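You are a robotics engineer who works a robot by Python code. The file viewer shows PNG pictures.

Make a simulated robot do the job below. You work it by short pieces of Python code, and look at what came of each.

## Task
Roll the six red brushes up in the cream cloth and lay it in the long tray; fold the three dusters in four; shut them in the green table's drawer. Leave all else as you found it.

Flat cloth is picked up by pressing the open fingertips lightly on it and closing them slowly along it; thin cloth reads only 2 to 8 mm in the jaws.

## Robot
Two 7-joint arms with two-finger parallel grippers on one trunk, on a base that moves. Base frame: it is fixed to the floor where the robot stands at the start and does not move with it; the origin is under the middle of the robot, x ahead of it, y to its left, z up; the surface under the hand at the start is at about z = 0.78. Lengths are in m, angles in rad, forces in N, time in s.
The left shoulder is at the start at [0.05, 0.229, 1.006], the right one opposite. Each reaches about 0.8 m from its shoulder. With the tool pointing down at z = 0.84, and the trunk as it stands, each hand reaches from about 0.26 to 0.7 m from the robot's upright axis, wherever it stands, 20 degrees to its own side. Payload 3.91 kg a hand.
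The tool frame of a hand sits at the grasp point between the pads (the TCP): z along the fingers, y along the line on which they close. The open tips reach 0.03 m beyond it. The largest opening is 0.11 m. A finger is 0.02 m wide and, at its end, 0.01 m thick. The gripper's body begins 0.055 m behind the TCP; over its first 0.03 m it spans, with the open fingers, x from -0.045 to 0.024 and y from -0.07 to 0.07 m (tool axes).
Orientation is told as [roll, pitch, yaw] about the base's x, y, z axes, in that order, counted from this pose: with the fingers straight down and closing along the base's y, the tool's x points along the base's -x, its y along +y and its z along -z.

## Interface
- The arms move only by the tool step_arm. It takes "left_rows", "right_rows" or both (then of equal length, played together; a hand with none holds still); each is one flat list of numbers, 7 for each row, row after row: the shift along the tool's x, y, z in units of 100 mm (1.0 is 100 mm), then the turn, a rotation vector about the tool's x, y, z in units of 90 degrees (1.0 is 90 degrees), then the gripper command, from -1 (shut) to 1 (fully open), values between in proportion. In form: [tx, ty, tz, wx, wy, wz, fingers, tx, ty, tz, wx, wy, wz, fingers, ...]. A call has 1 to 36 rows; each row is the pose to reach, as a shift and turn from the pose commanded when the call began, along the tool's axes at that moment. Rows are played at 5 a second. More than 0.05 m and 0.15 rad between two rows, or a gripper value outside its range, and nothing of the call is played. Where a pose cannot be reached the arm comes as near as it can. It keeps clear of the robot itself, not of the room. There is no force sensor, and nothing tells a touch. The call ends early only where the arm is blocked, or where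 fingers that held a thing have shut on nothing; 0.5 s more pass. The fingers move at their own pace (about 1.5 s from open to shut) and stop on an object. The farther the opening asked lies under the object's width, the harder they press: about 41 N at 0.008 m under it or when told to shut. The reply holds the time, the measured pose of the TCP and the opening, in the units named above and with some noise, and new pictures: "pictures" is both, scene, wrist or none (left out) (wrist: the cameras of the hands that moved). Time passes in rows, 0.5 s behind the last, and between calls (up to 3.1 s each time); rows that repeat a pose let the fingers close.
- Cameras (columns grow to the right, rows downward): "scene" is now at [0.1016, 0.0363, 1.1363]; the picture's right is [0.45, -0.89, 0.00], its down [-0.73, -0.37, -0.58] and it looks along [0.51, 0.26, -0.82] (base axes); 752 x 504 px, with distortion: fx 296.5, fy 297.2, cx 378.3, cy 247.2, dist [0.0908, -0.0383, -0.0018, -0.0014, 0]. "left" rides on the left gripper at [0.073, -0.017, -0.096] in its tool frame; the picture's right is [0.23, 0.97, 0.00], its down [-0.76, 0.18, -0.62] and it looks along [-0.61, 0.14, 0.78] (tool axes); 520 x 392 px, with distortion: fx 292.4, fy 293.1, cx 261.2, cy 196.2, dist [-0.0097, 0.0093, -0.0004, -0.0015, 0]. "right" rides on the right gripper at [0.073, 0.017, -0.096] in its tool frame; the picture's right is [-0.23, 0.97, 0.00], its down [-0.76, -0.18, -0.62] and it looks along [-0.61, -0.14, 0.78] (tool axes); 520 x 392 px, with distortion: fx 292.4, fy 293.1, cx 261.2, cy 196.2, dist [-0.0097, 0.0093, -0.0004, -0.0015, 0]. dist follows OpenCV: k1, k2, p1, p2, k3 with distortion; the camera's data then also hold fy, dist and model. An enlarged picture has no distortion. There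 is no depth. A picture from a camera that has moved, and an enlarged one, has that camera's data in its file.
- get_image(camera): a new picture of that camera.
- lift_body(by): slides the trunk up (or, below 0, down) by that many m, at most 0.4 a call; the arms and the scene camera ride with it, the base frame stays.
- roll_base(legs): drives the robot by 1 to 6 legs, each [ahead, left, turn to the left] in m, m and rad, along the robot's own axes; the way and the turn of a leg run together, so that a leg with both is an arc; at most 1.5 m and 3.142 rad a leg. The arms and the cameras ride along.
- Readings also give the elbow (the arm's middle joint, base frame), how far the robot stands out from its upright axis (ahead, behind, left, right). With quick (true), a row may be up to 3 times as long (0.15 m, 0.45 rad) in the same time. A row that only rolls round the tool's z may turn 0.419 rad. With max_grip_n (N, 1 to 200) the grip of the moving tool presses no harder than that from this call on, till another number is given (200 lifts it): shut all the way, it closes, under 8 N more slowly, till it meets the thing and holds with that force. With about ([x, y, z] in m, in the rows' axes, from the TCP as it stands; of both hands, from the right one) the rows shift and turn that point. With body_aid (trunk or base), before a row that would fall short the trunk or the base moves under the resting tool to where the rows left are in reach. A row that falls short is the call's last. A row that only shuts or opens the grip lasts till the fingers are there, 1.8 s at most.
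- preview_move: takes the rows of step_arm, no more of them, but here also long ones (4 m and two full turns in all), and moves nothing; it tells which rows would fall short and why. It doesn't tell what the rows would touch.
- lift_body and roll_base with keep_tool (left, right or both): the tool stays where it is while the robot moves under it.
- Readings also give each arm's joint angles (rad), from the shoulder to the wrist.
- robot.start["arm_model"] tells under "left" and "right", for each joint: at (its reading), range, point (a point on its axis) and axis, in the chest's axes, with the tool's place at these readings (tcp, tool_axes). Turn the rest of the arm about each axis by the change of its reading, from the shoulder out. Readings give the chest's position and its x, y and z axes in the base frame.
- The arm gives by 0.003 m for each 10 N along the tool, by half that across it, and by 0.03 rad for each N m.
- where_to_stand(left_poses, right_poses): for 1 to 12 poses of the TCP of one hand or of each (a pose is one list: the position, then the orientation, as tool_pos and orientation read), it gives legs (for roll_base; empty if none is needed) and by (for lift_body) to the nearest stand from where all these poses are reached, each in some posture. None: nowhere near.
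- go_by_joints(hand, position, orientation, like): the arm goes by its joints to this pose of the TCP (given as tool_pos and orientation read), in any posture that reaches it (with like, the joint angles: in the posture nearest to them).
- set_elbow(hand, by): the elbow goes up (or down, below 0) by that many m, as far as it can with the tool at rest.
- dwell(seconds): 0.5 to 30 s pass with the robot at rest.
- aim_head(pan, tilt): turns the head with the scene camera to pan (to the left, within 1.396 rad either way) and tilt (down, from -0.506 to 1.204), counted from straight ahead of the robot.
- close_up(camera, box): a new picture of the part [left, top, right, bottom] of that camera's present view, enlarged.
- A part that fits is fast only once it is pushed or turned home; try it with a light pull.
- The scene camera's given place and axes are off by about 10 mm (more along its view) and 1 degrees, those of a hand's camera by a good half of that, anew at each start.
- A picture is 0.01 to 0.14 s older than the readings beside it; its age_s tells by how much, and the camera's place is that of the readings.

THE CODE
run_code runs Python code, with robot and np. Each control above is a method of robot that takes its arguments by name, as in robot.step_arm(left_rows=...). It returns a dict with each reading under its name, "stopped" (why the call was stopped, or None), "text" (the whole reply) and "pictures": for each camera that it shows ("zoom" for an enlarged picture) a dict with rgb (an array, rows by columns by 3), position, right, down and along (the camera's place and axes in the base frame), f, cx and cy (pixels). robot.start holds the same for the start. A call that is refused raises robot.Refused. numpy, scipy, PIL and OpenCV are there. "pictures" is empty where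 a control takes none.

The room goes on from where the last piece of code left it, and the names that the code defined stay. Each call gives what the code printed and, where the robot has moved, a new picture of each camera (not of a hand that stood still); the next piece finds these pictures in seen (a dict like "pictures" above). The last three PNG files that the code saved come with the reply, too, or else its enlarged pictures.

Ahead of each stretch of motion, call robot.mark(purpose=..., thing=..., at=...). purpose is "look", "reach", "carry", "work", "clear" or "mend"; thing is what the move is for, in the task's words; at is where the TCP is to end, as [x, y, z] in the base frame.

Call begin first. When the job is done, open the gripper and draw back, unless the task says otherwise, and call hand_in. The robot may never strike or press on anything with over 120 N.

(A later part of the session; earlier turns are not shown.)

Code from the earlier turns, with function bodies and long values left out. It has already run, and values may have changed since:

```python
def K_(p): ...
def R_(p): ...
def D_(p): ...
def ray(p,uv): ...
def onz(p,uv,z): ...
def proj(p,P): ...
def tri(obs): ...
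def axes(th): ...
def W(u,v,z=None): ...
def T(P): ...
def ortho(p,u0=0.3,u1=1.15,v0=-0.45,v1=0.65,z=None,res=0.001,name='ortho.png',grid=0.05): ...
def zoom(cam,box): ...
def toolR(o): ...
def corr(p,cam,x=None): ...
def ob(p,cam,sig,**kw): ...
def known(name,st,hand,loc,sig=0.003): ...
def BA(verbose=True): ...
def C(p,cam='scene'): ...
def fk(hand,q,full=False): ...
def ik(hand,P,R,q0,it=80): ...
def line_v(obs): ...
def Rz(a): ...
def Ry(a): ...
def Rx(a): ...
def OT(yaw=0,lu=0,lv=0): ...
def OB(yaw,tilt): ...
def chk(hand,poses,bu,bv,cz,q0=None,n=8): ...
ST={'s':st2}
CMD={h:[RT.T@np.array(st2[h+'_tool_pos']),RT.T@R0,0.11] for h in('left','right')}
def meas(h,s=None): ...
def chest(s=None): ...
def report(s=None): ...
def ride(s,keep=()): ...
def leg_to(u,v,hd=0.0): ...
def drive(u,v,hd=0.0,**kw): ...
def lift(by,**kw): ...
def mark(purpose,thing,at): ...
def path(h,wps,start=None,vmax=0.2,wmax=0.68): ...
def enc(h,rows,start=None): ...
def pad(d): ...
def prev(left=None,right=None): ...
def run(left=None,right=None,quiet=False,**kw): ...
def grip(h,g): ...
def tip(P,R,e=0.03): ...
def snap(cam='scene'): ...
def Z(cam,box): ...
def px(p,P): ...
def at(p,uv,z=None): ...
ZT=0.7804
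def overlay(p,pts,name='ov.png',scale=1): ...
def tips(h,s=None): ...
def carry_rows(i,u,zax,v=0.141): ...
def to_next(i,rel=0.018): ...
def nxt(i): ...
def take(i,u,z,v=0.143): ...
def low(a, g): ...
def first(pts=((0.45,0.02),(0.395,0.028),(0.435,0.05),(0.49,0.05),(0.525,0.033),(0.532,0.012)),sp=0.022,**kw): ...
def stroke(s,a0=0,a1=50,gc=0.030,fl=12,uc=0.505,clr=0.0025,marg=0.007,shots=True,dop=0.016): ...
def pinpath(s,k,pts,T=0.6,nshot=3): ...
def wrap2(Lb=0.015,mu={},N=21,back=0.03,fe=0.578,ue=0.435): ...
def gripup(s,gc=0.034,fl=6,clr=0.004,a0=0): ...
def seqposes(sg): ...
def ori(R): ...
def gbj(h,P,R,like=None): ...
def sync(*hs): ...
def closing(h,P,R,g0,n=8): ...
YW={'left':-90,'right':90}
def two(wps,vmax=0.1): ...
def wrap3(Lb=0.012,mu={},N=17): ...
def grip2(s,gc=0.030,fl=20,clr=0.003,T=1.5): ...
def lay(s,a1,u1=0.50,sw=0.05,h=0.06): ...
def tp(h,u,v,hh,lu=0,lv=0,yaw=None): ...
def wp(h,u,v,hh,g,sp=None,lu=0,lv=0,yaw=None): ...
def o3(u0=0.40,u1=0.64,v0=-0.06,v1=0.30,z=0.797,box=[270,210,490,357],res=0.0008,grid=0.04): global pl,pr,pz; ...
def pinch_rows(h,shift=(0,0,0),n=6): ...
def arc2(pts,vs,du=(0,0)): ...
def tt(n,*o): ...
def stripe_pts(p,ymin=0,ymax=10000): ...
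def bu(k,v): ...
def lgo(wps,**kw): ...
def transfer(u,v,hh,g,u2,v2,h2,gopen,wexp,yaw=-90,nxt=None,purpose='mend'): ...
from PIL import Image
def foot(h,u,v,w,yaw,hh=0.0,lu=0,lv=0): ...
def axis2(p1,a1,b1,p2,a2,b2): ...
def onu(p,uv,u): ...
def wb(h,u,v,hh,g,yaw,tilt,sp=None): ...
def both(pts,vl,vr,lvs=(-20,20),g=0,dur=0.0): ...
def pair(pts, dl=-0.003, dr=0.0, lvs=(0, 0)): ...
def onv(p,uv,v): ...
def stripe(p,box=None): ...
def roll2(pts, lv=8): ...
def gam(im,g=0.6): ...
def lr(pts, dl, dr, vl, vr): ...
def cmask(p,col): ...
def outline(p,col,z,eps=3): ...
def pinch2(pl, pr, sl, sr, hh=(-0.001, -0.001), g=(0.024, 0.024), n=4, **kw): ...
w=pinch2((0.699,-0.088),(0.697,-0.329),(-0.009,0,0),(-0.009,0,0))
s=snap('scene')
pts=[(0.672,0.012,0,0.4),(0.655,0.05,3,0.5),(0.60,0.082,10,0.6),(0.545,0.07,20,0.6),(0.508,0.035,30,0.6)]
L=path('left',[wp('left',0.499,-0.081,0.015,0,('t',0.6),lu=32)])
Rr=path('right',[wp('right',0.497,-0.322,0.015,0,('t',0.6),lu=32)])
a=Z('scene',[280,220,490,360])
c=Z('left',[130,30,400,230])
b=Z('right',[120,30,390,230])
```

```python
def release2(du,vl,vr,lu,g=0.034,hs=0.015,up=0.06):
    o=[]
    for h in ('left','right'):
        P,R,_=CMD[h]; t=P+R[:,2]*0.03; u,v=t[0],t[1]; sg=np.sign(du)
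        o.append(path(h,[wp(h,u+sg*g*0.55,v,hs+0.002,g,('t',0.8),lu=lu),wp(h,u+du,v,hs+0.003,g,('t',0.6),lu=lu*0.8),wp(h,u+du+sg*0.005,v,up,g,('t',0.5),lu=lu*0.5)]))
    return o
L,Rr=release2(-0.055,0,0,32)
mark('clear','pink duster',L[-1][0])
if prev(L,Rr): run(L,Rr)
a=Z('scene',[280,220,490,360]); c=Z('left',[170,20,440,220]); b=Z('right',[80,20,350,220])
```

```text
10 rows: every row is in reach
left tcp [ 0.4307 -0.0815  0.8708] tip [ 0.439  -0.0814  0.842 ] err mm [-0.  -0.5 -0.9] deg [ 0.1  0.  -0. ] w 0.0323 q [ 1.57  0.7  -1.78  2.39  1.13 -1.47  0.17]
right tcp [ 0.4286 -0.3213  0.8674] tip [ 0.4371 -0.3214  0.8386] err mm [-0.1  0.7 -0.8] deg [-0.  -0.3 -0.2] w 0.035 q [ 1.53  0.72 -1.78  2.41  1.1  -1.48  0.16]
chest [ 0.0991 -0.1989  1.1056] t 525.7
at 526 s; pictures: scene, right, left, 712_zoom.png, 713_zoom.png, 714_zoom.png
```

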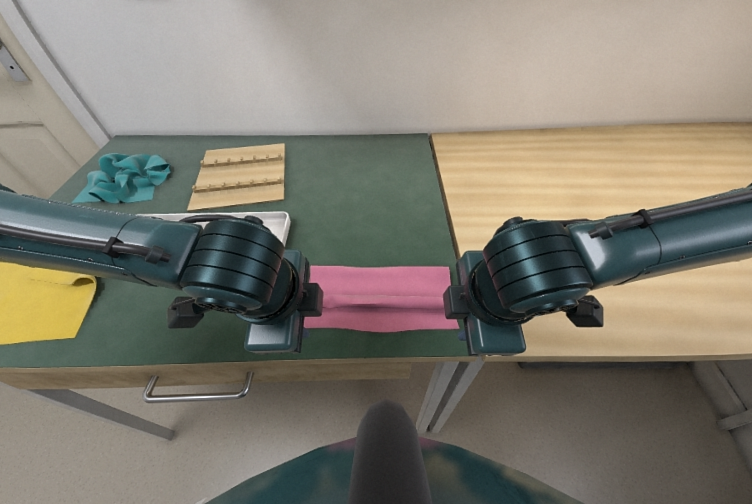

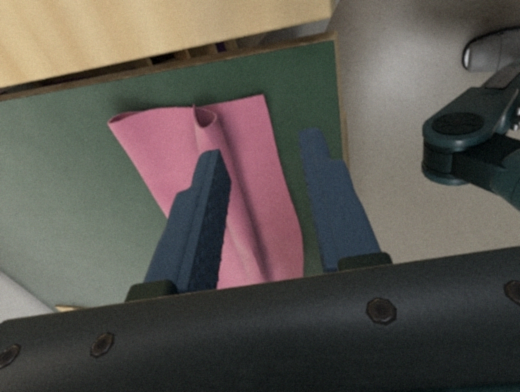

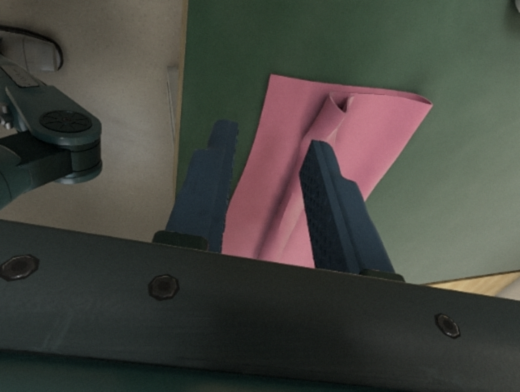

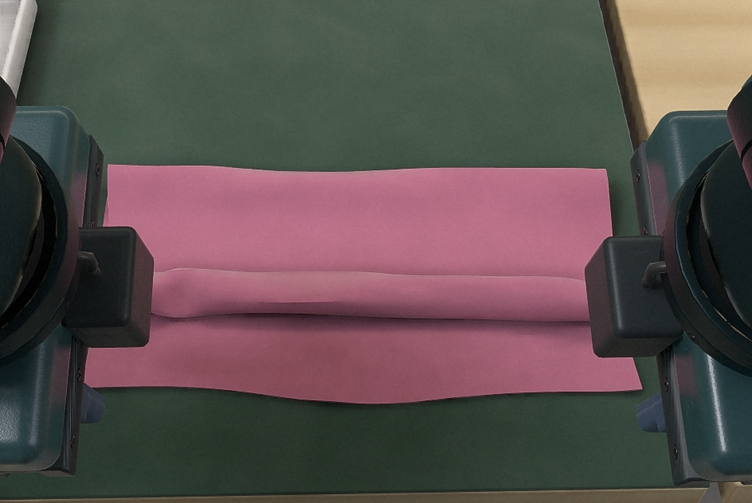

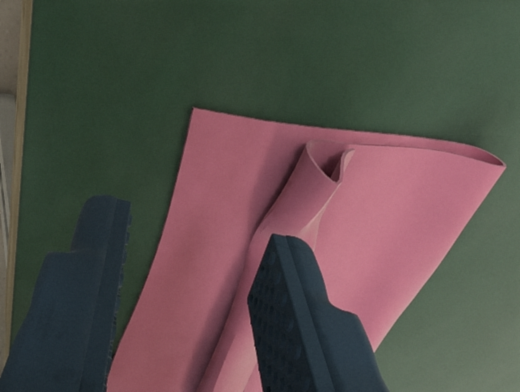

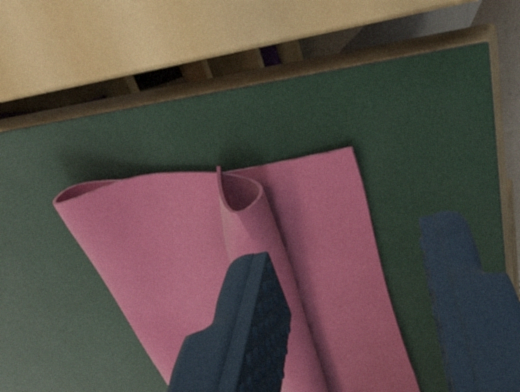

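```python
print('L',[at(c,p,ZT+h)[:2] for p,h in (((350,150),0.012),((338,182),0.022),((307,145),0.012),((192,108),0.005),((505,165),0.012))])
print('R',[at(b,p,ZT+h)[:2] for p,h in (((218,168),0.008),((240,210),0.018),((262,188),0.008),((352,148),0.001),((53,200),0.008))])
print('S',[at(a,p,ZT+h)[:2] for p,h in (((180,268),0.016),((360,272),0.014),((560,277),0.014),((180,318),0.008),((360,314),0.008),((560,322),0.008),((108,165),0.008),((606,169),0.008),((641,390),0.002),((90,387),0.002))])
a1=Z('scene',[320,280,440,330])
```

```text
L [array([ 0.5111, -0.072 ]), array([ 0.5043, -0.0798]), array([ 0.4941, -0.0725]), array([ 0.454 , -0.0688]), array([ 0.5814, -0.069 ])]
R [array([ 0.4948, -0.3314]), array([ 0.4858, -0.32  ]), array([ 0.4808, -0.3225]), array([ 0.448 , -0.3297]), array([ 0.5746, -0.3269])]
S [array([ 0.5123, -0.1093]), array([ 0.5093, -0.1973]), array([ 0.5044, -0.2941]), array([ 0.4893, -0.1104]), array([ 0.4896, -0.1969]), array([ 0.4833, -0.292 ]), array([ 0.5829, -0.0629]), array([ 0.5736, -0.3289]), array([ 0.4509, -0.3255]), array([ 0.4574, -0.0706])]
at 526 s; pictures: 716_zoom.png
```

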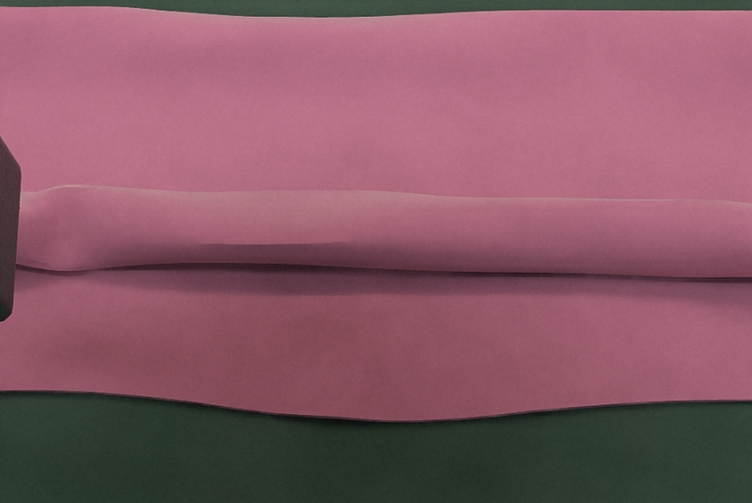

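```python
def smooth(h,u,v,hp,g1,lv=0,lean=-2,n=8):
    R=OT(YW[h],lean,lv); out=[]
    for i in range(1,n+1):
        g=g1*i/n; out.append(wp(h,u-g/2,v,hp+g/2*np.sin(np.radians(-lean)),g,lu=lean,lv=lv))
    return out
mark('work','pink duster',tp('left',0.49,-0.13,0.002)[0])
L=path('left',[wp('left',0.49,-0.11,0.055,0.0,('t',0.7),lu=5,lv=-4),wp('left',0.528,-0.128,0.03,0,('t',0.6),lu=-2,lv=-6),wp('left',0.528,-0.128,0.0,0,('t',0.8),lu=-2,lv=-6)])
Rr=path('right',[wp('right',0.49,-0.29,0.055,0.0,('t',0.7),lu=5,lv=4),wp('right',0.527,-0.268,0.03,0,('t',0.6),lu=-2,lv=6),wp('right',0.527,-0.268,0.0,0,('t',0.8),lu=-2,lv=6)])
if prev(L,Rr): run(L,Rr,quiet=True)
print('press',[(h,(meas(h)[0]-CMD[h][0]).round(4)) for h in ('left','right')],ST['s']['left_grip_width'],ST['s']['right_grip_width'])
a=Z('scene',[280,220,490,360])
```

```text
11 rows: every row is in reach
press [('left', array([ 0.0005, -0.0005,  0.0017])), ('right', array([0.0003, 0.0003, 0.0014]))] 0.0 0.0
at 528 s; pictures: scene, right, left, 719_zoom.png
```

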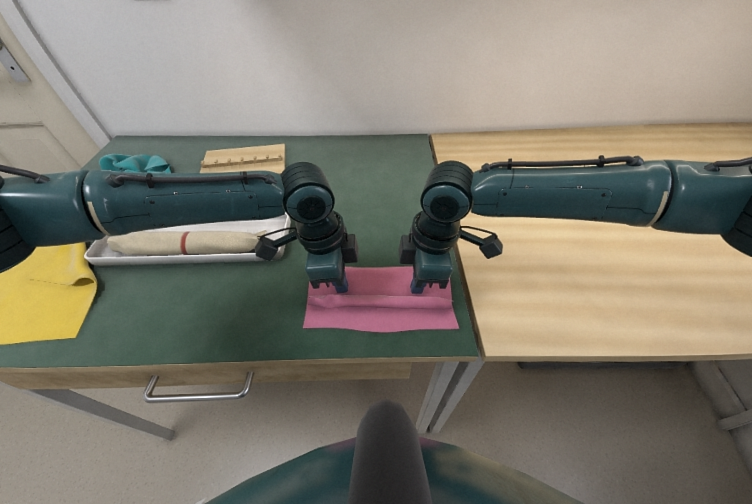

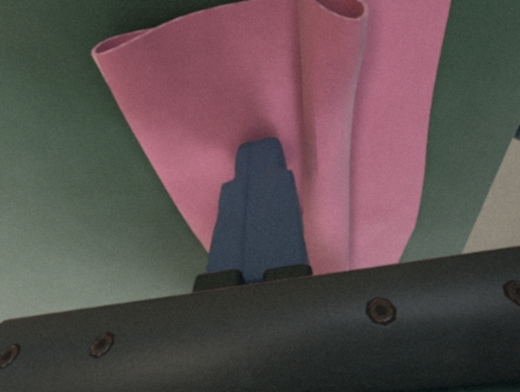

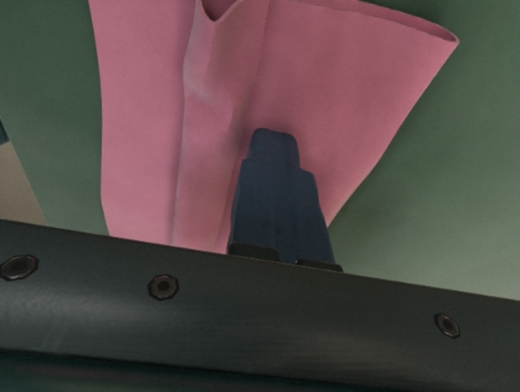

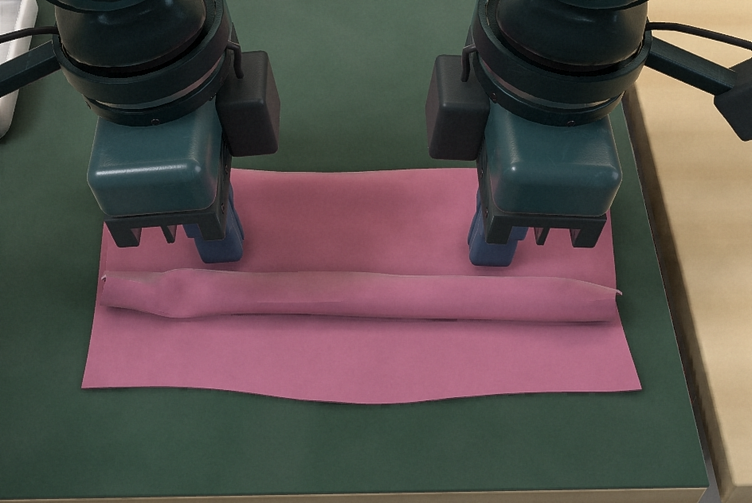

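```python
L=smooth('left',0.528,-0.128,0.0,0.08,lv=-6,n=12); Rr=smooth('right',0.527,-0.268,0.0,0.08,lv=6,n=12)
run(L,Rr)
a=Z('scene',[280,220,490,360])
```

```text
left tcp [ 0.49   -0.1256  0.8147] tip [ 0.4893 -0.1287  0.7849] err mm [ 1.  -0.7  0.6] deg [-0.  -0.7  0.1] w 0.0802 q [ 1.44  0.56 -1.75  1.91  1.42 -1.28 -0.2 ]
right tcp [ 0.4901 -0.2699  0.8116] tip [ 0.4894 -0.2667  0.7818] err mm [2.  1.2 1. ] deg [ 0.  -0.7 -0. ] w 0.0799 q [ 1.4   0.56 -1.72  1.9   1.4  -1.3  -0.21]
chest [ 0.0989 -0.199   1.1062] t 531.0
at 531 s; pictures: scene, right, left, 722_zoom.png
```

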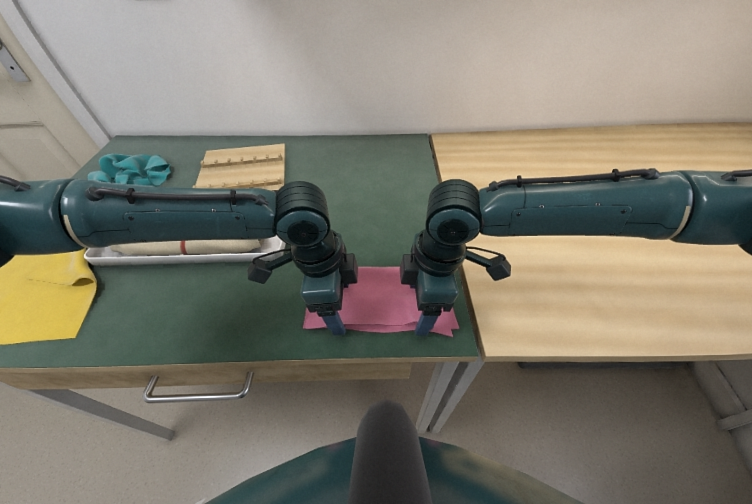

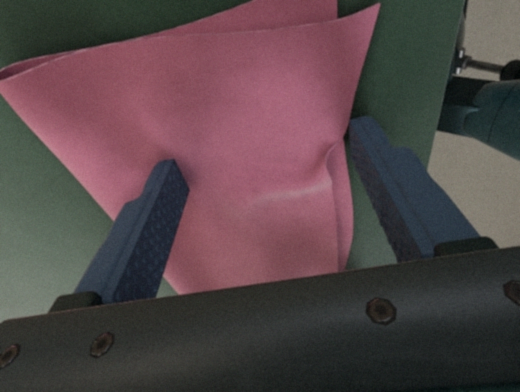

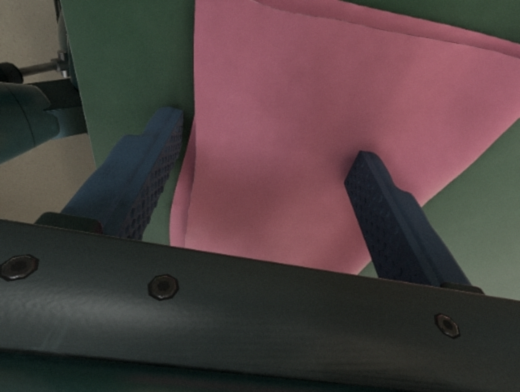

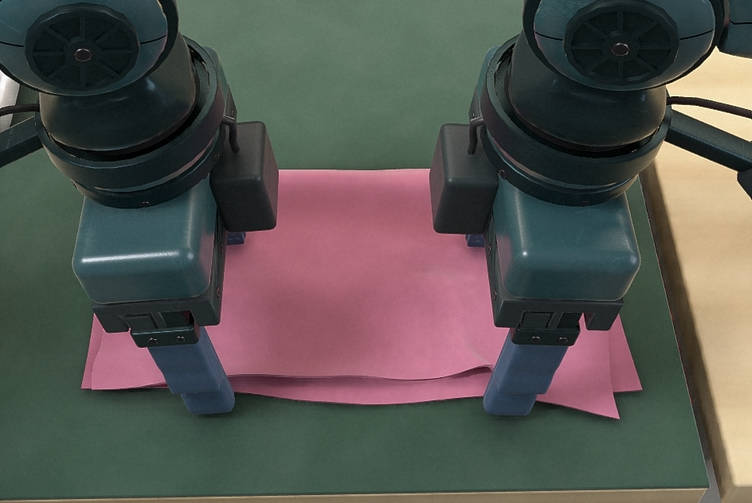

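```python
L=path('left',[wp('left',0.488,-0.125,0.03,0.08,('t',0.5),lu=-2,lv=-6),wp('left',0.47,0.05,0.11,0.05,('t',1.0)),wp('left',0.46,0.17,0.13,0.04,('t',1.2))])
Rr=path('right',[wp('right',0.487,-0.268,0.03,0.08,('t',0.5),lu=-2,lv=6),wp('right',0.505,-0.24,0.065,0.06,('t',1.0),yaw=55),wp('right',0.528,-0.197,0.045,0.05,('t',1.4),yaw=0)])
mark('reach','pink duster',tp('right',0.528,-0.197,0.0,yaw=0)[0])
if prev(L,Rr): run(L,Rr)
a=Z('scene',[280,220,490,360]); b=snap('right')
print(outline(a,'pink',ZT+0.003,3))
```

```text
15 rows: every row is in reach
left tcp [0.4591 0.1698 0.9431] tip [0.4591 0.1697 0.9131] err mm [-0.9 -0.2  0.2] deg [-0.1 -0.   0.3] w 0.0394 q [ 1.66  1.44 -1.57  2.09  1.62 -1.64 -0.92]
right tcp [ 0.5281 -0.1965  0.8536] tip [ 0.5283 -0.1966  0.8236] err mm [ 0.1  0.5 -0.8] deg [-0.  -0.4 -0.5] w 0.051 q [ 1.47  0.25 -1.65  1.63  1.46 -1.48  1.4 ]
chest [ 0.099  -0.1991  1.1066] t 534.5
[((108, 164), [0.5882, -0.0611]), ((95, 305), [0.5008, -0.0667]), ((81, 389), [0.4565, -0.0666]), ((181, 387), [0.4565, -0.1132]), ((362, 405), [0.446, -0.1971]), ((522, 394), [0.4499, -0.2708]), ((624, 412), [0.4403, -0.3159]), ((618, 393), [0.4495, -0.3148]), ((641, 390), [0.4508, -0.3256]), ((610, 279), [0.5099, -0.3213]), ((603, 171), [0.5768, -0.3289]), ((437, 169), [0.5803, -0.24]), ((434, 185), [0.5697, -0.2377]), ((425, 188), [0.5678, -0.2328]), ((423, 217), [0.5492, -0.2307]), ((412, 223), [0.5456, -0.2248]), ((401, 220), [0.5476, -0.2192]), ((399, 171), [0.5795, -0.2195]), ((325, 170), [0.5812, -0.1795]), ((323, 157), [0.5901, -0.1784]), ((302, 201), [0.561, -0.1675]), ((291, 207), [0.5572, -0.1618]), ((290, 222), [0.5477, -0.1615]), ((274, 224), [0.5467, -0.1532]), ((267, 216), [0.5518, -0.1493]), ((265, 196), [0.5647, -0.1478]), ((237, 184), [0.5729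, -0.1324]), ((232, 179), [0.5763, -0.1295]), ((232, 168), [0.5838, -0.1291]), ((174, 163), [0.588, -0.0972])]
at 534 s; pictures: scene, right, left, 726_zoom.png
```

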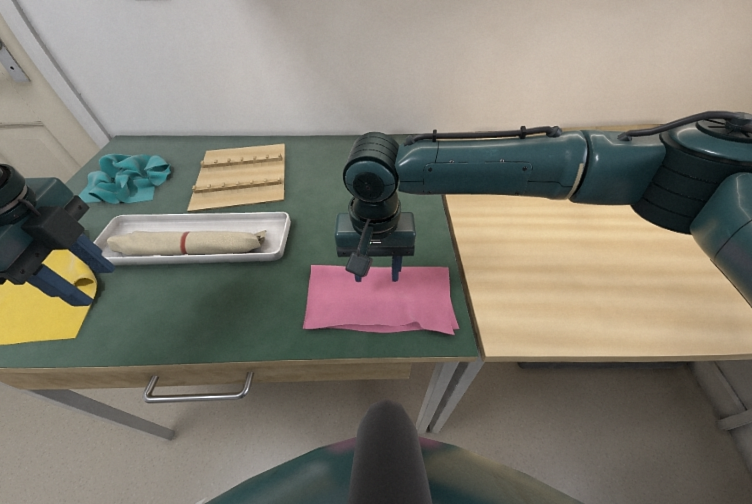

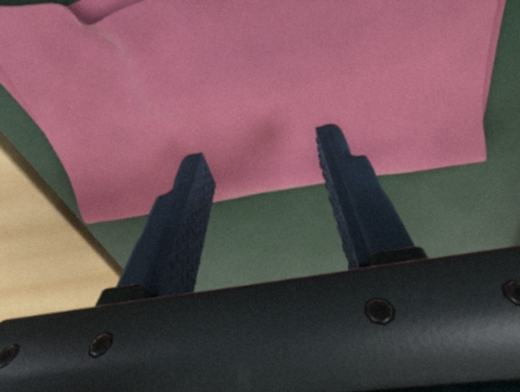

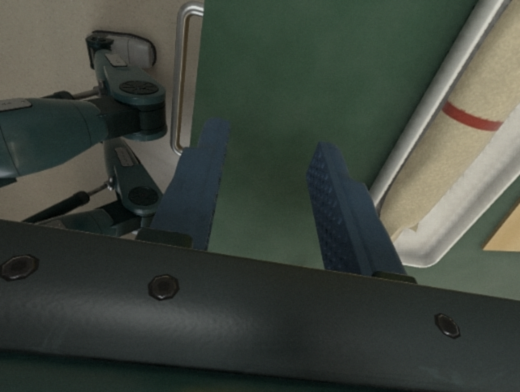

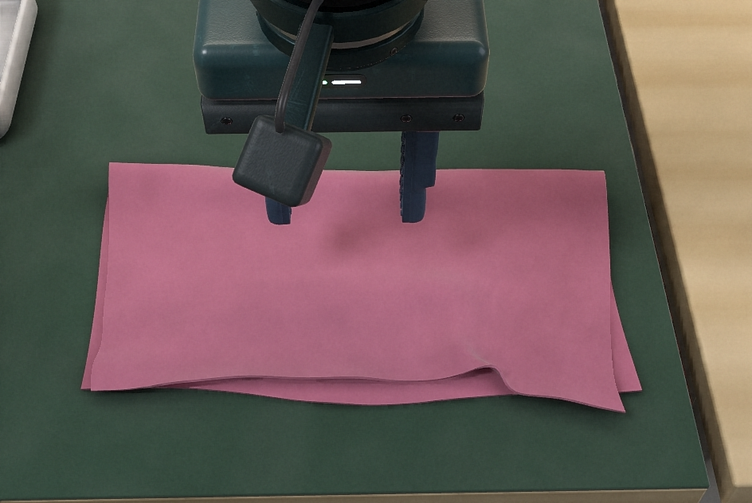

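```python
fc=(at(a,(291,222),0.8246)+at(a,(402,221),0.8246))/2; print('finger centre',fc)
vc=-0.195-(fc[1]-(-0.1966))
Rr=path('right',[wp('right',0.525,vc,0.012,0.05,('t',0.6),yaw=0),wp('right',0.525,vc,-0.0025,0.05,('t',0.7),yaw=0)])
run(None,Rr,quiet=True); print('press',(meas('right')[0]-CMD['right'][0]).round(4))
run(None,pinch_rows('right',(0,0,0.0005),10),quiet=True); print(ST['s']['right_grip_width'])
mark('work','pink duster',tp('right',0.52,-0.15,0.01,yaw=0)[0])
run(None,path('right',[wp('right',0.525,vc,0.012,0,('t',0.4),yaw=0),wp('right',0.525,vc,0.045,0,('t',0.6),yaw=0)]))
a=Z('scene',[280,220,490,360])
```

```text
finger centre [ 0.5191 -0.1915  0.8246]
press [0.001  0.0016 0.0029]
0.0024
left tcp [0.4597 0.1694 0.9429] tip [0.4597 0.1694 0.9129] err mm [-0.3 -0.6  0. ] deg [-0.1 -0.   0.3] w 0.0394 q [ 1.66  1.44 -1.57  2.09  1.62 -1.64 -0.92]
right tcp [ 0.5258 -0.1999  0.8535] tip [ 0.526  -0.1999  0.8235] err mm [ 0.8  0.2 -0.9] deg [ 0.1 -0.4 -0.4] w 0.0024 q [ 1.47  0.26 -1.65  1.65  1.46 -1.47  1.4 ]
chest [ 0.0992 -0.199   1.106 ] t 542.5
at 543 s; pictures: scene, right, 732_zoom.png
```

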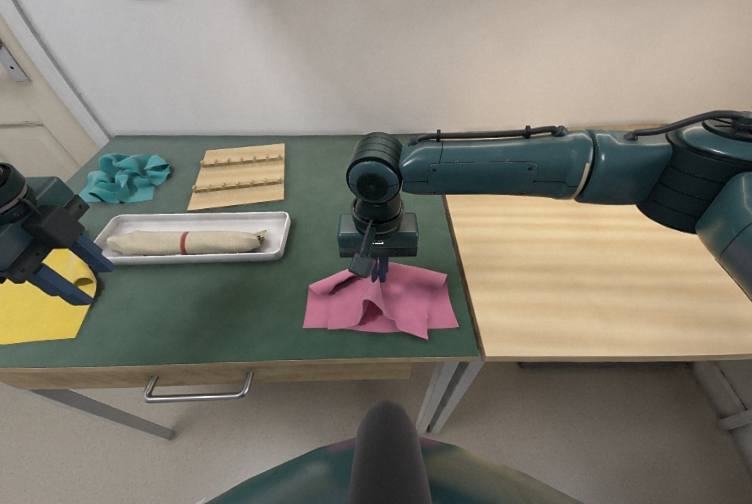

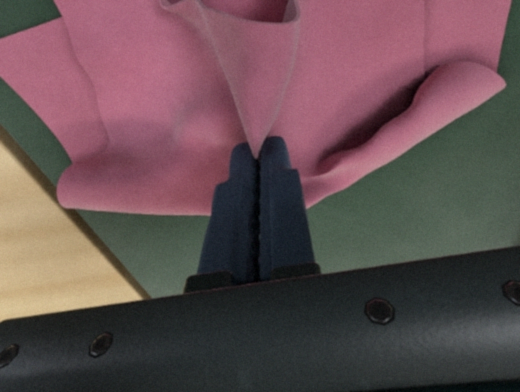

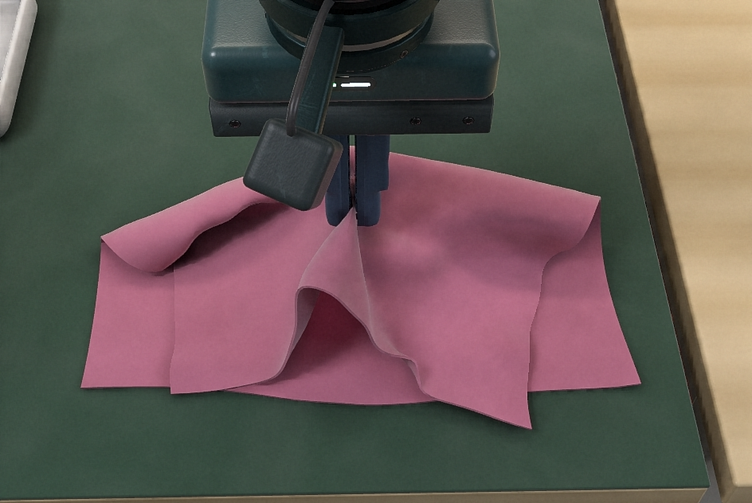

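```python
mark('mend','pink duster',tp('right',0.525,vc,0.001,yaw=0)[0])
run(None,path('right',[wp('right',0.523,vc,0.02,0,('t',0.6),yaw=0),wp('right',0.522,vc,0.001,0,('t',0.8),yaw=0)]),quiet=True)
print('press',(meas('right')[0]-CMD['right'][0]).round(4))
a0=Z('scene',[280,220,490,360])
P,R,_=CMD['right']
run(None,[(P+[0,0,-0.0001*i],R,0.011*i) for i in range(1,11)]+path('right',[wp('right',0.53,vc,0.06,0.11,('t',0.8),yaw=0)],start=(P,R,0.11)))
a=Z('scene',[280,220,490,360])
```

```text
press [0.0001 0.0009 0.0009]
left tcp [0.4596 0.1694 0.9429] tip [0.4596 0.1694 0.9129] err mm [-0.4 -0.6  0. ] deg [-0.1 -0.   0.3] w 0.0394 q [ 1.66  1.44 -1.57  2.09  1.63 -1.64 -0.92]
right tcp [ 0.5303 -0.1999  0.869 ] tip [ 0.5305 -0.1999  0.839 ] err mm [ 0.3  0.2 -0.4] deg [-0.  -0.5 -0.3] w 0.1102 q [ 1.5   0.26 -1.63  1.64  1.49 -1.5   1.39]
chest [ 0.099  -0.1988  1.1051] t 554.0
at 554 s; pictures: scene, right, 735_zoom.png, 737_zoom.png
```

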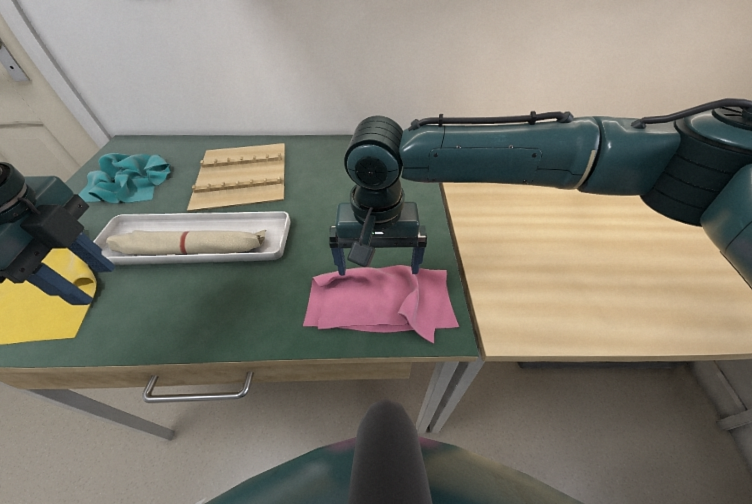

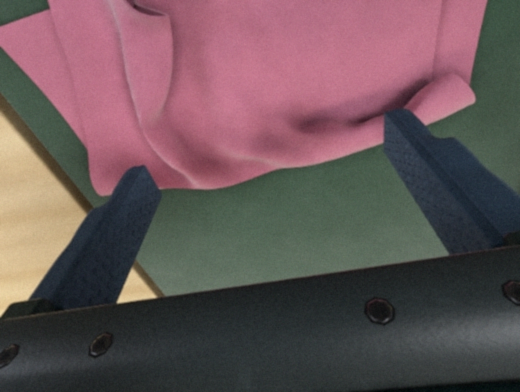

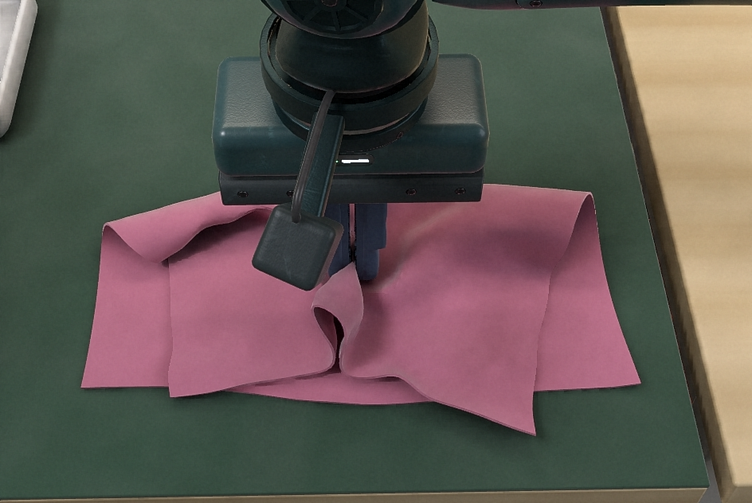

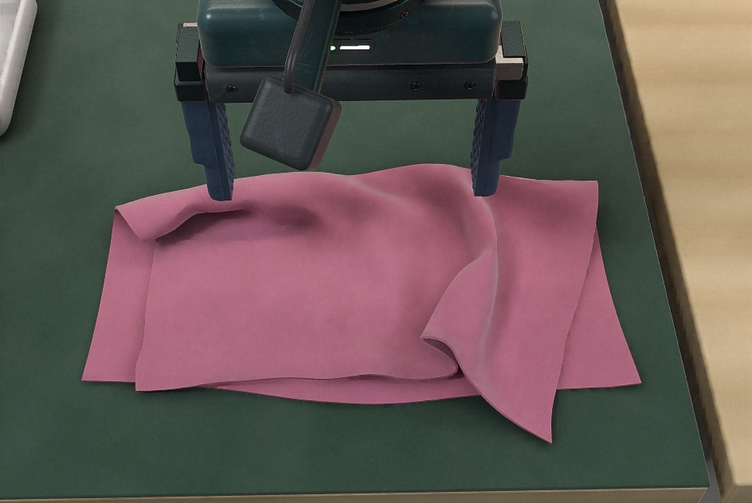

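```python
print([at(a,p,ZT+0.003)[:2] for p in ((136,390),(145,320),(552,442),(470,390),(575,310),(82,380),(641,383),(360,404))])
mark('mend','pink duster',tp('left',0.467,-0.115,0.0,yaw=0)[0])
L=path('left',[wp('left',0.46,0.06,0.11,0.036,('t',1.0),yaw=-50),wp('left',0.465,-0.105,0.04,0.036,('t',1.4),yaw=0)])
Rr=path('right',[wp('right',0.48,-0.25,0.06,0.05,('t',1.0),yaw=-12),wp('right',0.447,-0.266,0.04,0.036,('t',1.0),yaw=-22)])
L2=path('left',[wp('left',0.465,-0.115,0.0,0.036,('t',0.8),yaw=0)],start=L[-1]); R2=path('right',[wp('right',0.447,-0.266,0.0,0.036,('t',0.8),yaw=-22)],start=Rr[-1])
if prev(L+L2,Rr+[Rr[-1]]*(len(L)-len(Rr))+R2): run(L,Rr)
c=Z('left',[160,30,400,210]); b=Z('right',[120,30,360,210]); Image.fromarray(np.hstack([c['rgb'],b['rgb']])).save('/tmp/ends.png')
```

```text
[array([ 0.4548, -0.0927]), array([ 0.4912, -0.0927]), array([ 0.4262, -0.2812]), array([ 0.4517, -0.2469]), array([ 0.4922, -0.3012]), array([ 0.4603, -0.0668]), array([ 0.4536, -0.3259]), array([ 0.4459, -0.1962])]
16 rows: every row is in reach
left tcp [ 0.4656 -0.1058  0.8526] tip [ 0.4656 -0.1057  0.8226] err mm [ 0.6 -0.8 -0.3] deg [ 0.3 -0.  -0.1] w 0.0367 q [ 1.52  0.59 -1.73  2.05  1.44 -1.43  1.47]
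right tcp [ 0.4471 -0.2653  0.848 ] tip [ 0.4472 -0.2653  0.818 ] err mm [ 0.1  0.7 -1.4] deg [ 0.  -0.2 -0.2] w 0.0347 q [ 1.44  0.52 -1.66  2.07  1.39 -1.49  1.95]
chest [ 0.0991 -0.1988  1.1055] t 557.1
at 557 s; pictures: scene, right, left, ends.png
```

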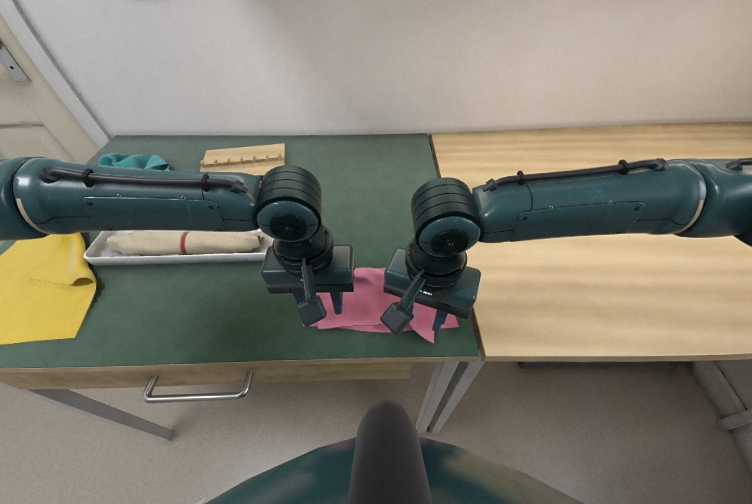

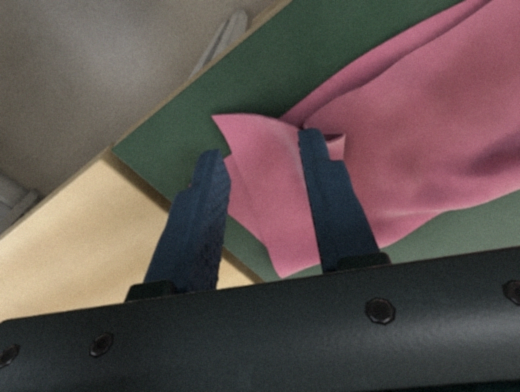

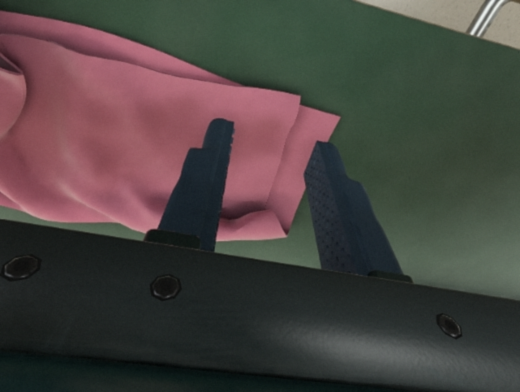

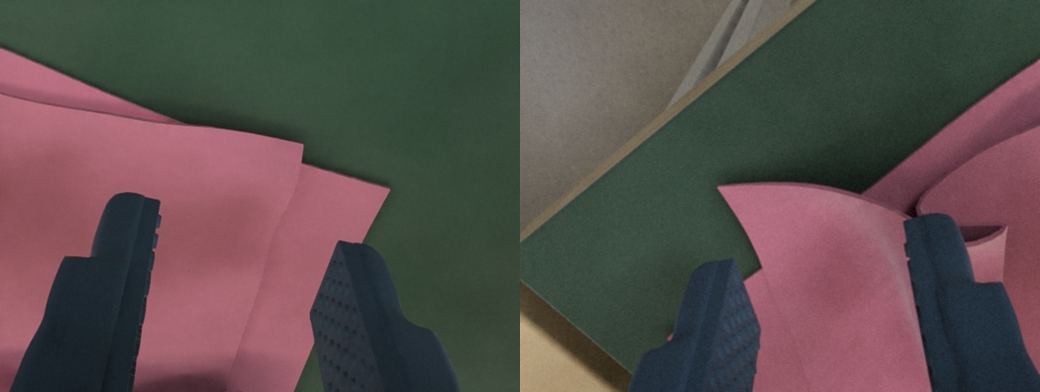

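```python
print('L',[at(c,p,ZT+0.006)[:2] for p in ((302,145),(275,240),(200,125),(390,188))],'tips',at(c,(160,200),0.8226),at(c,(340,241),0.8226),at(c,(310,315),0.8226))
print('R',[at(b,p,ZT+0.002)[:2] for p in ((198,186),(242,268),(340,193))],'tips',at(b,(212,258),0.818),at(b,(385,221),0.818),at(b,(242,330),0.818))
```

```text
L [array([ 0.4537, -0.0894]), array([ 0.4809, -0.0885]), array([ 0.4547, -0.1157]), array([ 0.4593, -0.0631])] tips [ 0.4598 -0.1224  0.8226] [ 0.4602 -0.0828  0.8226] [ 0.4802 -0.0829  0.8226]
R [array([ 0.4264, -0.2833]), array([ 0.4524, -0.2895]), array([ 0.4496, -0.2539])] tips [ 0.432  -0.2776  0.818 ] [ 0.4464 -0.2419  0.818 ] [ 0.4511 -0.2846  0.818 ]
at 557 s; pictures: none, as the robot has not moved
```

```python
w=pinch2((0.4595,-0.118),(0.449,-0.266),(0,0,0),(0,0,0),hh=(-0.0018,-0.003),g=(0.036,0.036),n=7,kl=dict(yaw=0),kr=dict(yaw=-22))
assert min(w)>0.0008
def wt(h,u,v,hh,g,t,lu=0,yaw=0,lv=0): return wp(h,u,v,hh,g,('t',t),lu=lu,lv=lv,yaw=yaw)
L=path('left',[wt('left',0.463,-0.116,0.015,0,0.5),wt('left',0.49,-0.108,0.065,0,0.7,lu=-8)])
Rr=path('right',[wt('right',0.455,-0.270,0.015,0,0.5,yaw=-18),wt('right',0.488,-0.288,0.065,0,0.7,lu=-8,yaw=-5)])
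if prev(L,Rr): run(L,Rr)
a=Z('scene',[270,200,500,353])
```

```text
press [('left', array([ 0.    , -0.001 ,  0.0029])), ('right', array([0.0003, 0.0007, 0.0045]))]
!! clock: 562.0
left_tool_pos: [0.4749, -0.0128, 0.8144]
left_orientation: [0.0, -0.005, 0.23]
left_grip_width: 0.0054
left_joint angles: [1.44, 0.541, -1.773, 2.019, 1.344, -1.379, 1.515]
left_elbow: [0.3719, 0.263, 1.066]
right_tool_pos: [0.4983, -0.1557, 0.8112]
right_orientation: [0.01, -0.009, -0.161]
right_grip_width: 0.0041
right_joint angles: [1.381, 0.504, -1.726, 2.028, 1.297, -1.421, 1.943]
right_elbow: [0.539, -0.4509, 1.0488]
left joints allow a turn about the tool's z of: [4.538, -1.571]
right joints allow a turn about the tool's z of: [1.047, -4.887]
trunk travel left (down, up): [-0.326, 0.177]
robot x, y, heading: [0.1406, -0.1696, 0.23]
stands out: [0.41, 0.3, 0.43, 0.42]
chest position: [0.141, -0.1716, 1.1057]
chest axes: [[0.9745, 0.2242, 0.0004], [-0.2242, 0.9745, 0.0], [-0.0004, 0.0, 1.0]]
head pan, tilt: [-0.002, 0.852]
stopped in row 6 (right hand): the held thing left the tool; the commanded pose is now the measured one
Traceback (most recent call last):
  File "code227", line 1, in <module>
    w=pinch2((0.4595,-0.118),(0.449,-0.266),(0,0,0),(0,0,0),hh=(-0.0018,-0.003),g=(0.036,0.036),n=7,kl=dict(yaw=0),kr=dict(yaw=-22))
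  File "code214", line 6, in pinch2
    run(pinch_rows('left',sl,n) if pl else None,pinch_rows('right',sr,n) if pr else None,quiet=True)
    ~~~^^^^^^^^^^^^^^^^^^^^^^^^^^^^^^^^^^^^^^^^^^^^^^^^^^^^^^^^^^^^^^^^^^^^^^^^^^^^^^^^^^^^^^^^^^^^^
  File "code14", line 73, in run
    raise RuntimeError('stopped')
RuntimeError: stopped
at 562 s; pictures: scene, right, left
```

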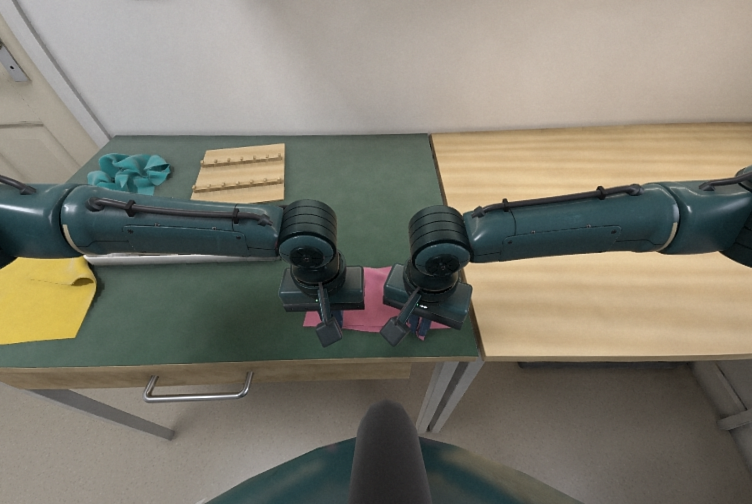

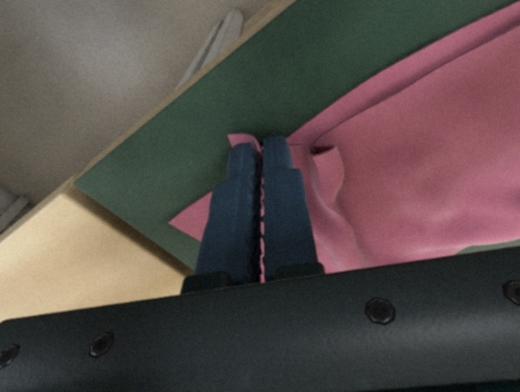

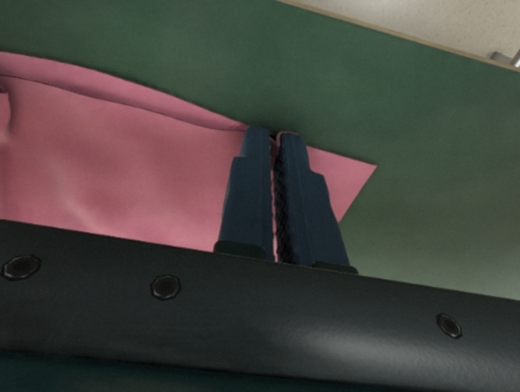

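```python
CMD['left'][2]=0.005; CMD['right'][2]=0.004
run(grip('left',0.0),grip('right',0.0),quiet=True); print(ST['s']['left_grip_width'],ST['s']['right_grip_width'])
def wt(h,u,v,hh,g,t,lu=0,yaw=0,lv=0): return wp(h,u,v,hh,g,('t',t),lu=lu,lv=lv,yaw=yaw)
L=path('left',[wt('left',0.463,-0.116,0.015,0,0.5),wt('left',0.49,-0.108,0.065,0,0.7,lu=-8)])
Rr=path('right',[wt('right',0.455,-0.270,0.015,0,0.5,yaw=-18),wt('right',0.488,-0.288,0.065,0,0.7,lu=-8,yaw=-5)])
if prev(L,Rr): run(L,Rr)
a=Z('scene',[270,200,500,353])
```

```text
0.002 0.0024
6 rows: every row is in reach
left tcp [ 0.4935 -0.1076  0.8772] tip [ 0.4894 -0.1076  0.8475] err mm [-0.6  0.4 -0.4] deg [ 0.1 -0.1  0.1] w 0.002 q [ 1.53  0.55 -1.65  1.86  1.64 -1.52  1.3 ]
right tcp [ 0.4924 -0.2881  0.8736] tip [ 0.4881 -0.2881  0.8439] err mm [ 0.3 -0.1 -0.5] deg [0.  0.3 0.2] w 0.0024 q [ 1.48  0.55 -1.61  1.85  1.62 -1.55  1.39]
chest [ 0.0992 -0.1988  1.106 ] t 564.6
at 565 s; pictures: scene, right, left, 750_zoom.png
```

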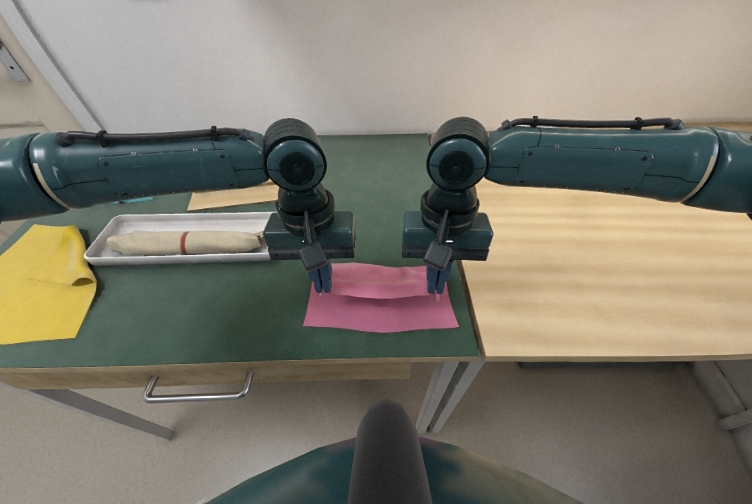

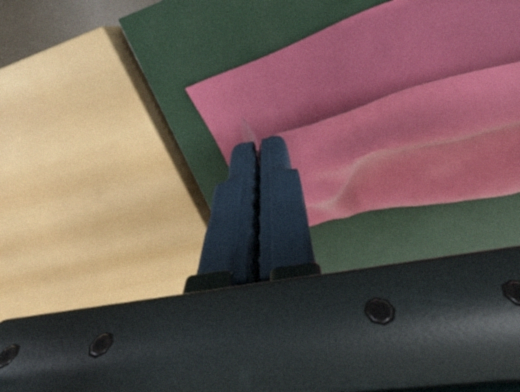

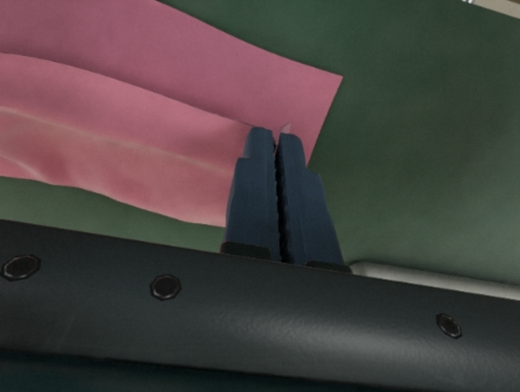

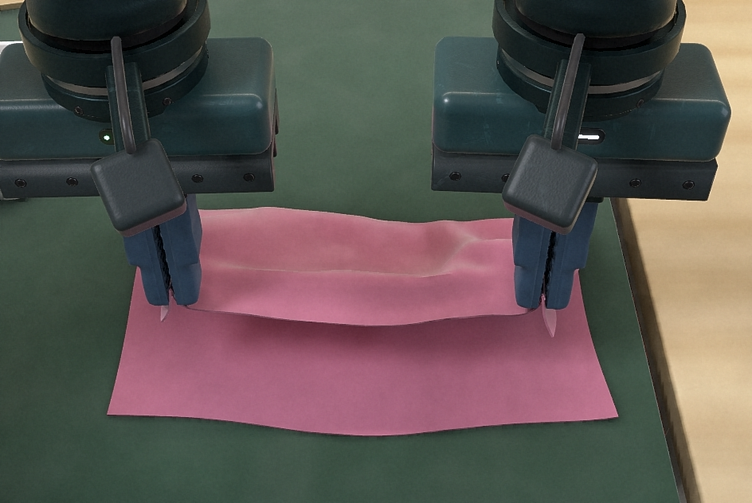

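```python
pts=[(0.53,0.102,-16,0.5),(0.572,0.115,-22,0.6)]
L=path('left',[wt('left',p[0]-0.002,-0.1075,p[1],0,p[3],lu=p[2]) for p in pts]); Rr=path('right',[wt('right',p[0]-0.003,-0.289,p[1],0,p[3],lu=p[2]) for p in pts])
if prev(L,Rr): run(L,Rr)
a=Z('scene',[270,190,500,343])
```

```text
6 rows: every row is in reach
left tcp [ 0.581  -0.1074  0.9253] tip [ 0.5698 -0.1075  0.8975] err mm [-0.2  0.1 -0.4] deg [-0.2 -0.1  0.1] w 0.002 q [ 1.57  0.34 -1.59  1.23  1.88 -1.78  0.92]
right tcp [ 0.5804 -0.2896  0.9214] tip [ 0.5691 -0.2896  0.8936] err mm [ 0.2 -0.6 -0.8] deg [-0.   0.3  0. ] w 0.0024 q [ 1.55  0.33 -1.57  1.23  1.86 -1.8   0.93]
chest [ 0.0989 -0.1989  1.1069] t 566.5
at 567 s; pictures: scene, right, left, 754_zoom.png
```

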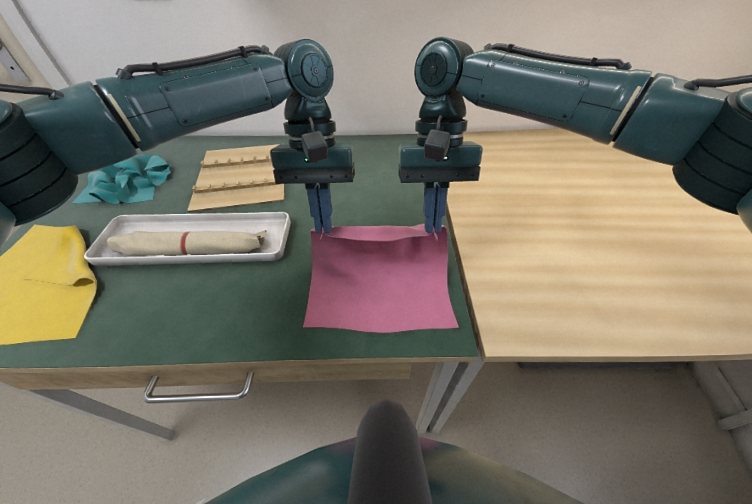

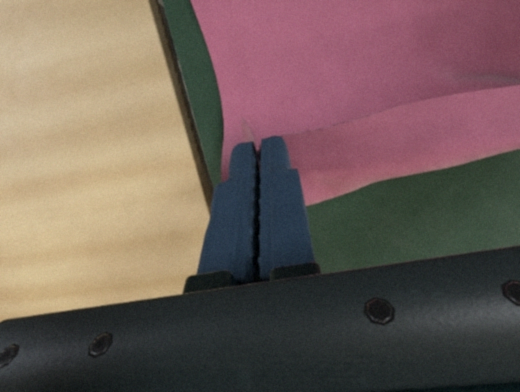

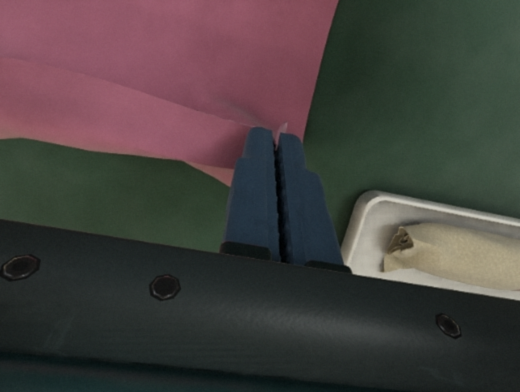

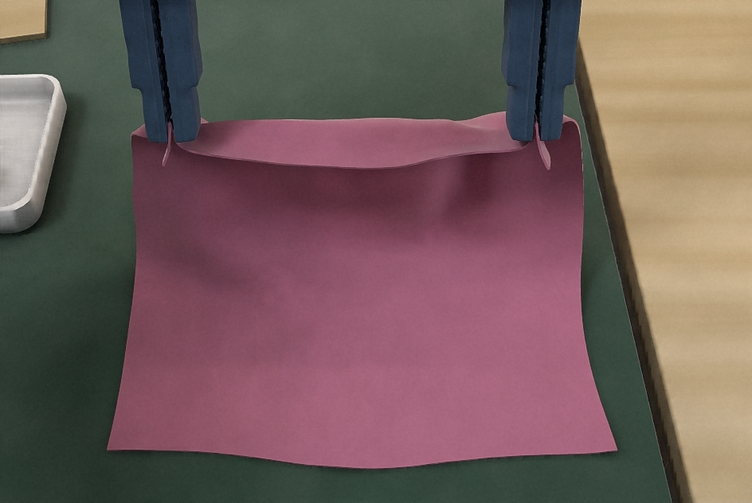

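```python
report()
p=snap('scene')
Image.fromarray(p['rgb']).save('s.png')
```

```text
left tcp [ 0.581  -0.1074  0.9253] tip [ 0.5698 -0.1075  0.8975] err mm [-0.2  0.1 -0.4] deg [-0.2 -0.1  0.1] w 0.002 q [ 1.57  0.34 -1.59  1.23  1.88 -1.78  0.92]
right tcp [ 0.5804 -0.2896  0.9214] tip [ 0.5691 -0.2896  0.8936] err mm [ 0.2 -0.6 -0.8] deg [-0.   0.3  0. ] w 0.0024 q [ 1.55  0.33 -1.57  1.23  1.86 -1.8   0.93]
chest [ 0.0989 -0.1989  1.1069] t 566.5
at 567 s; pictures: s.png
```

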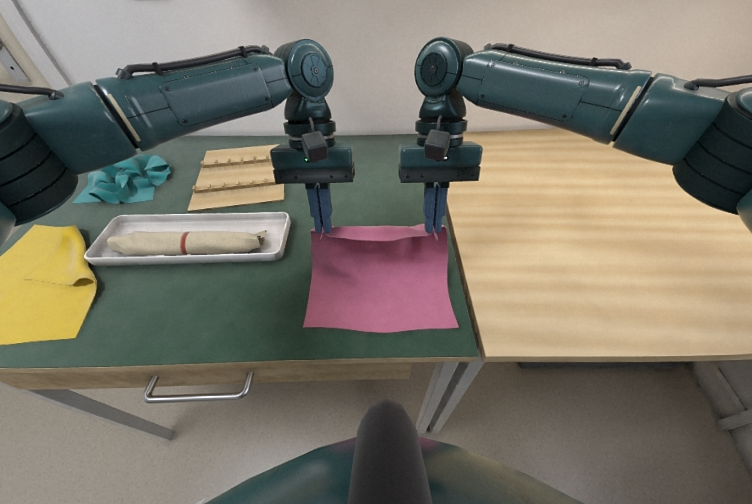

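```python
z=Z('scene',[280,170,480,350]); Image.fromarray(z['rgb']).save('a.png')
pl=snap('left'); pr=snap('right')
Image.fromarray(np.hstack([pl['rgb'],pr['rgb']])).save('b.png')
print(CMD['left'][2],CMD['right'][2])
```

```text
0.0 0.0
at 567 s; pictures: a.png, b.png
```

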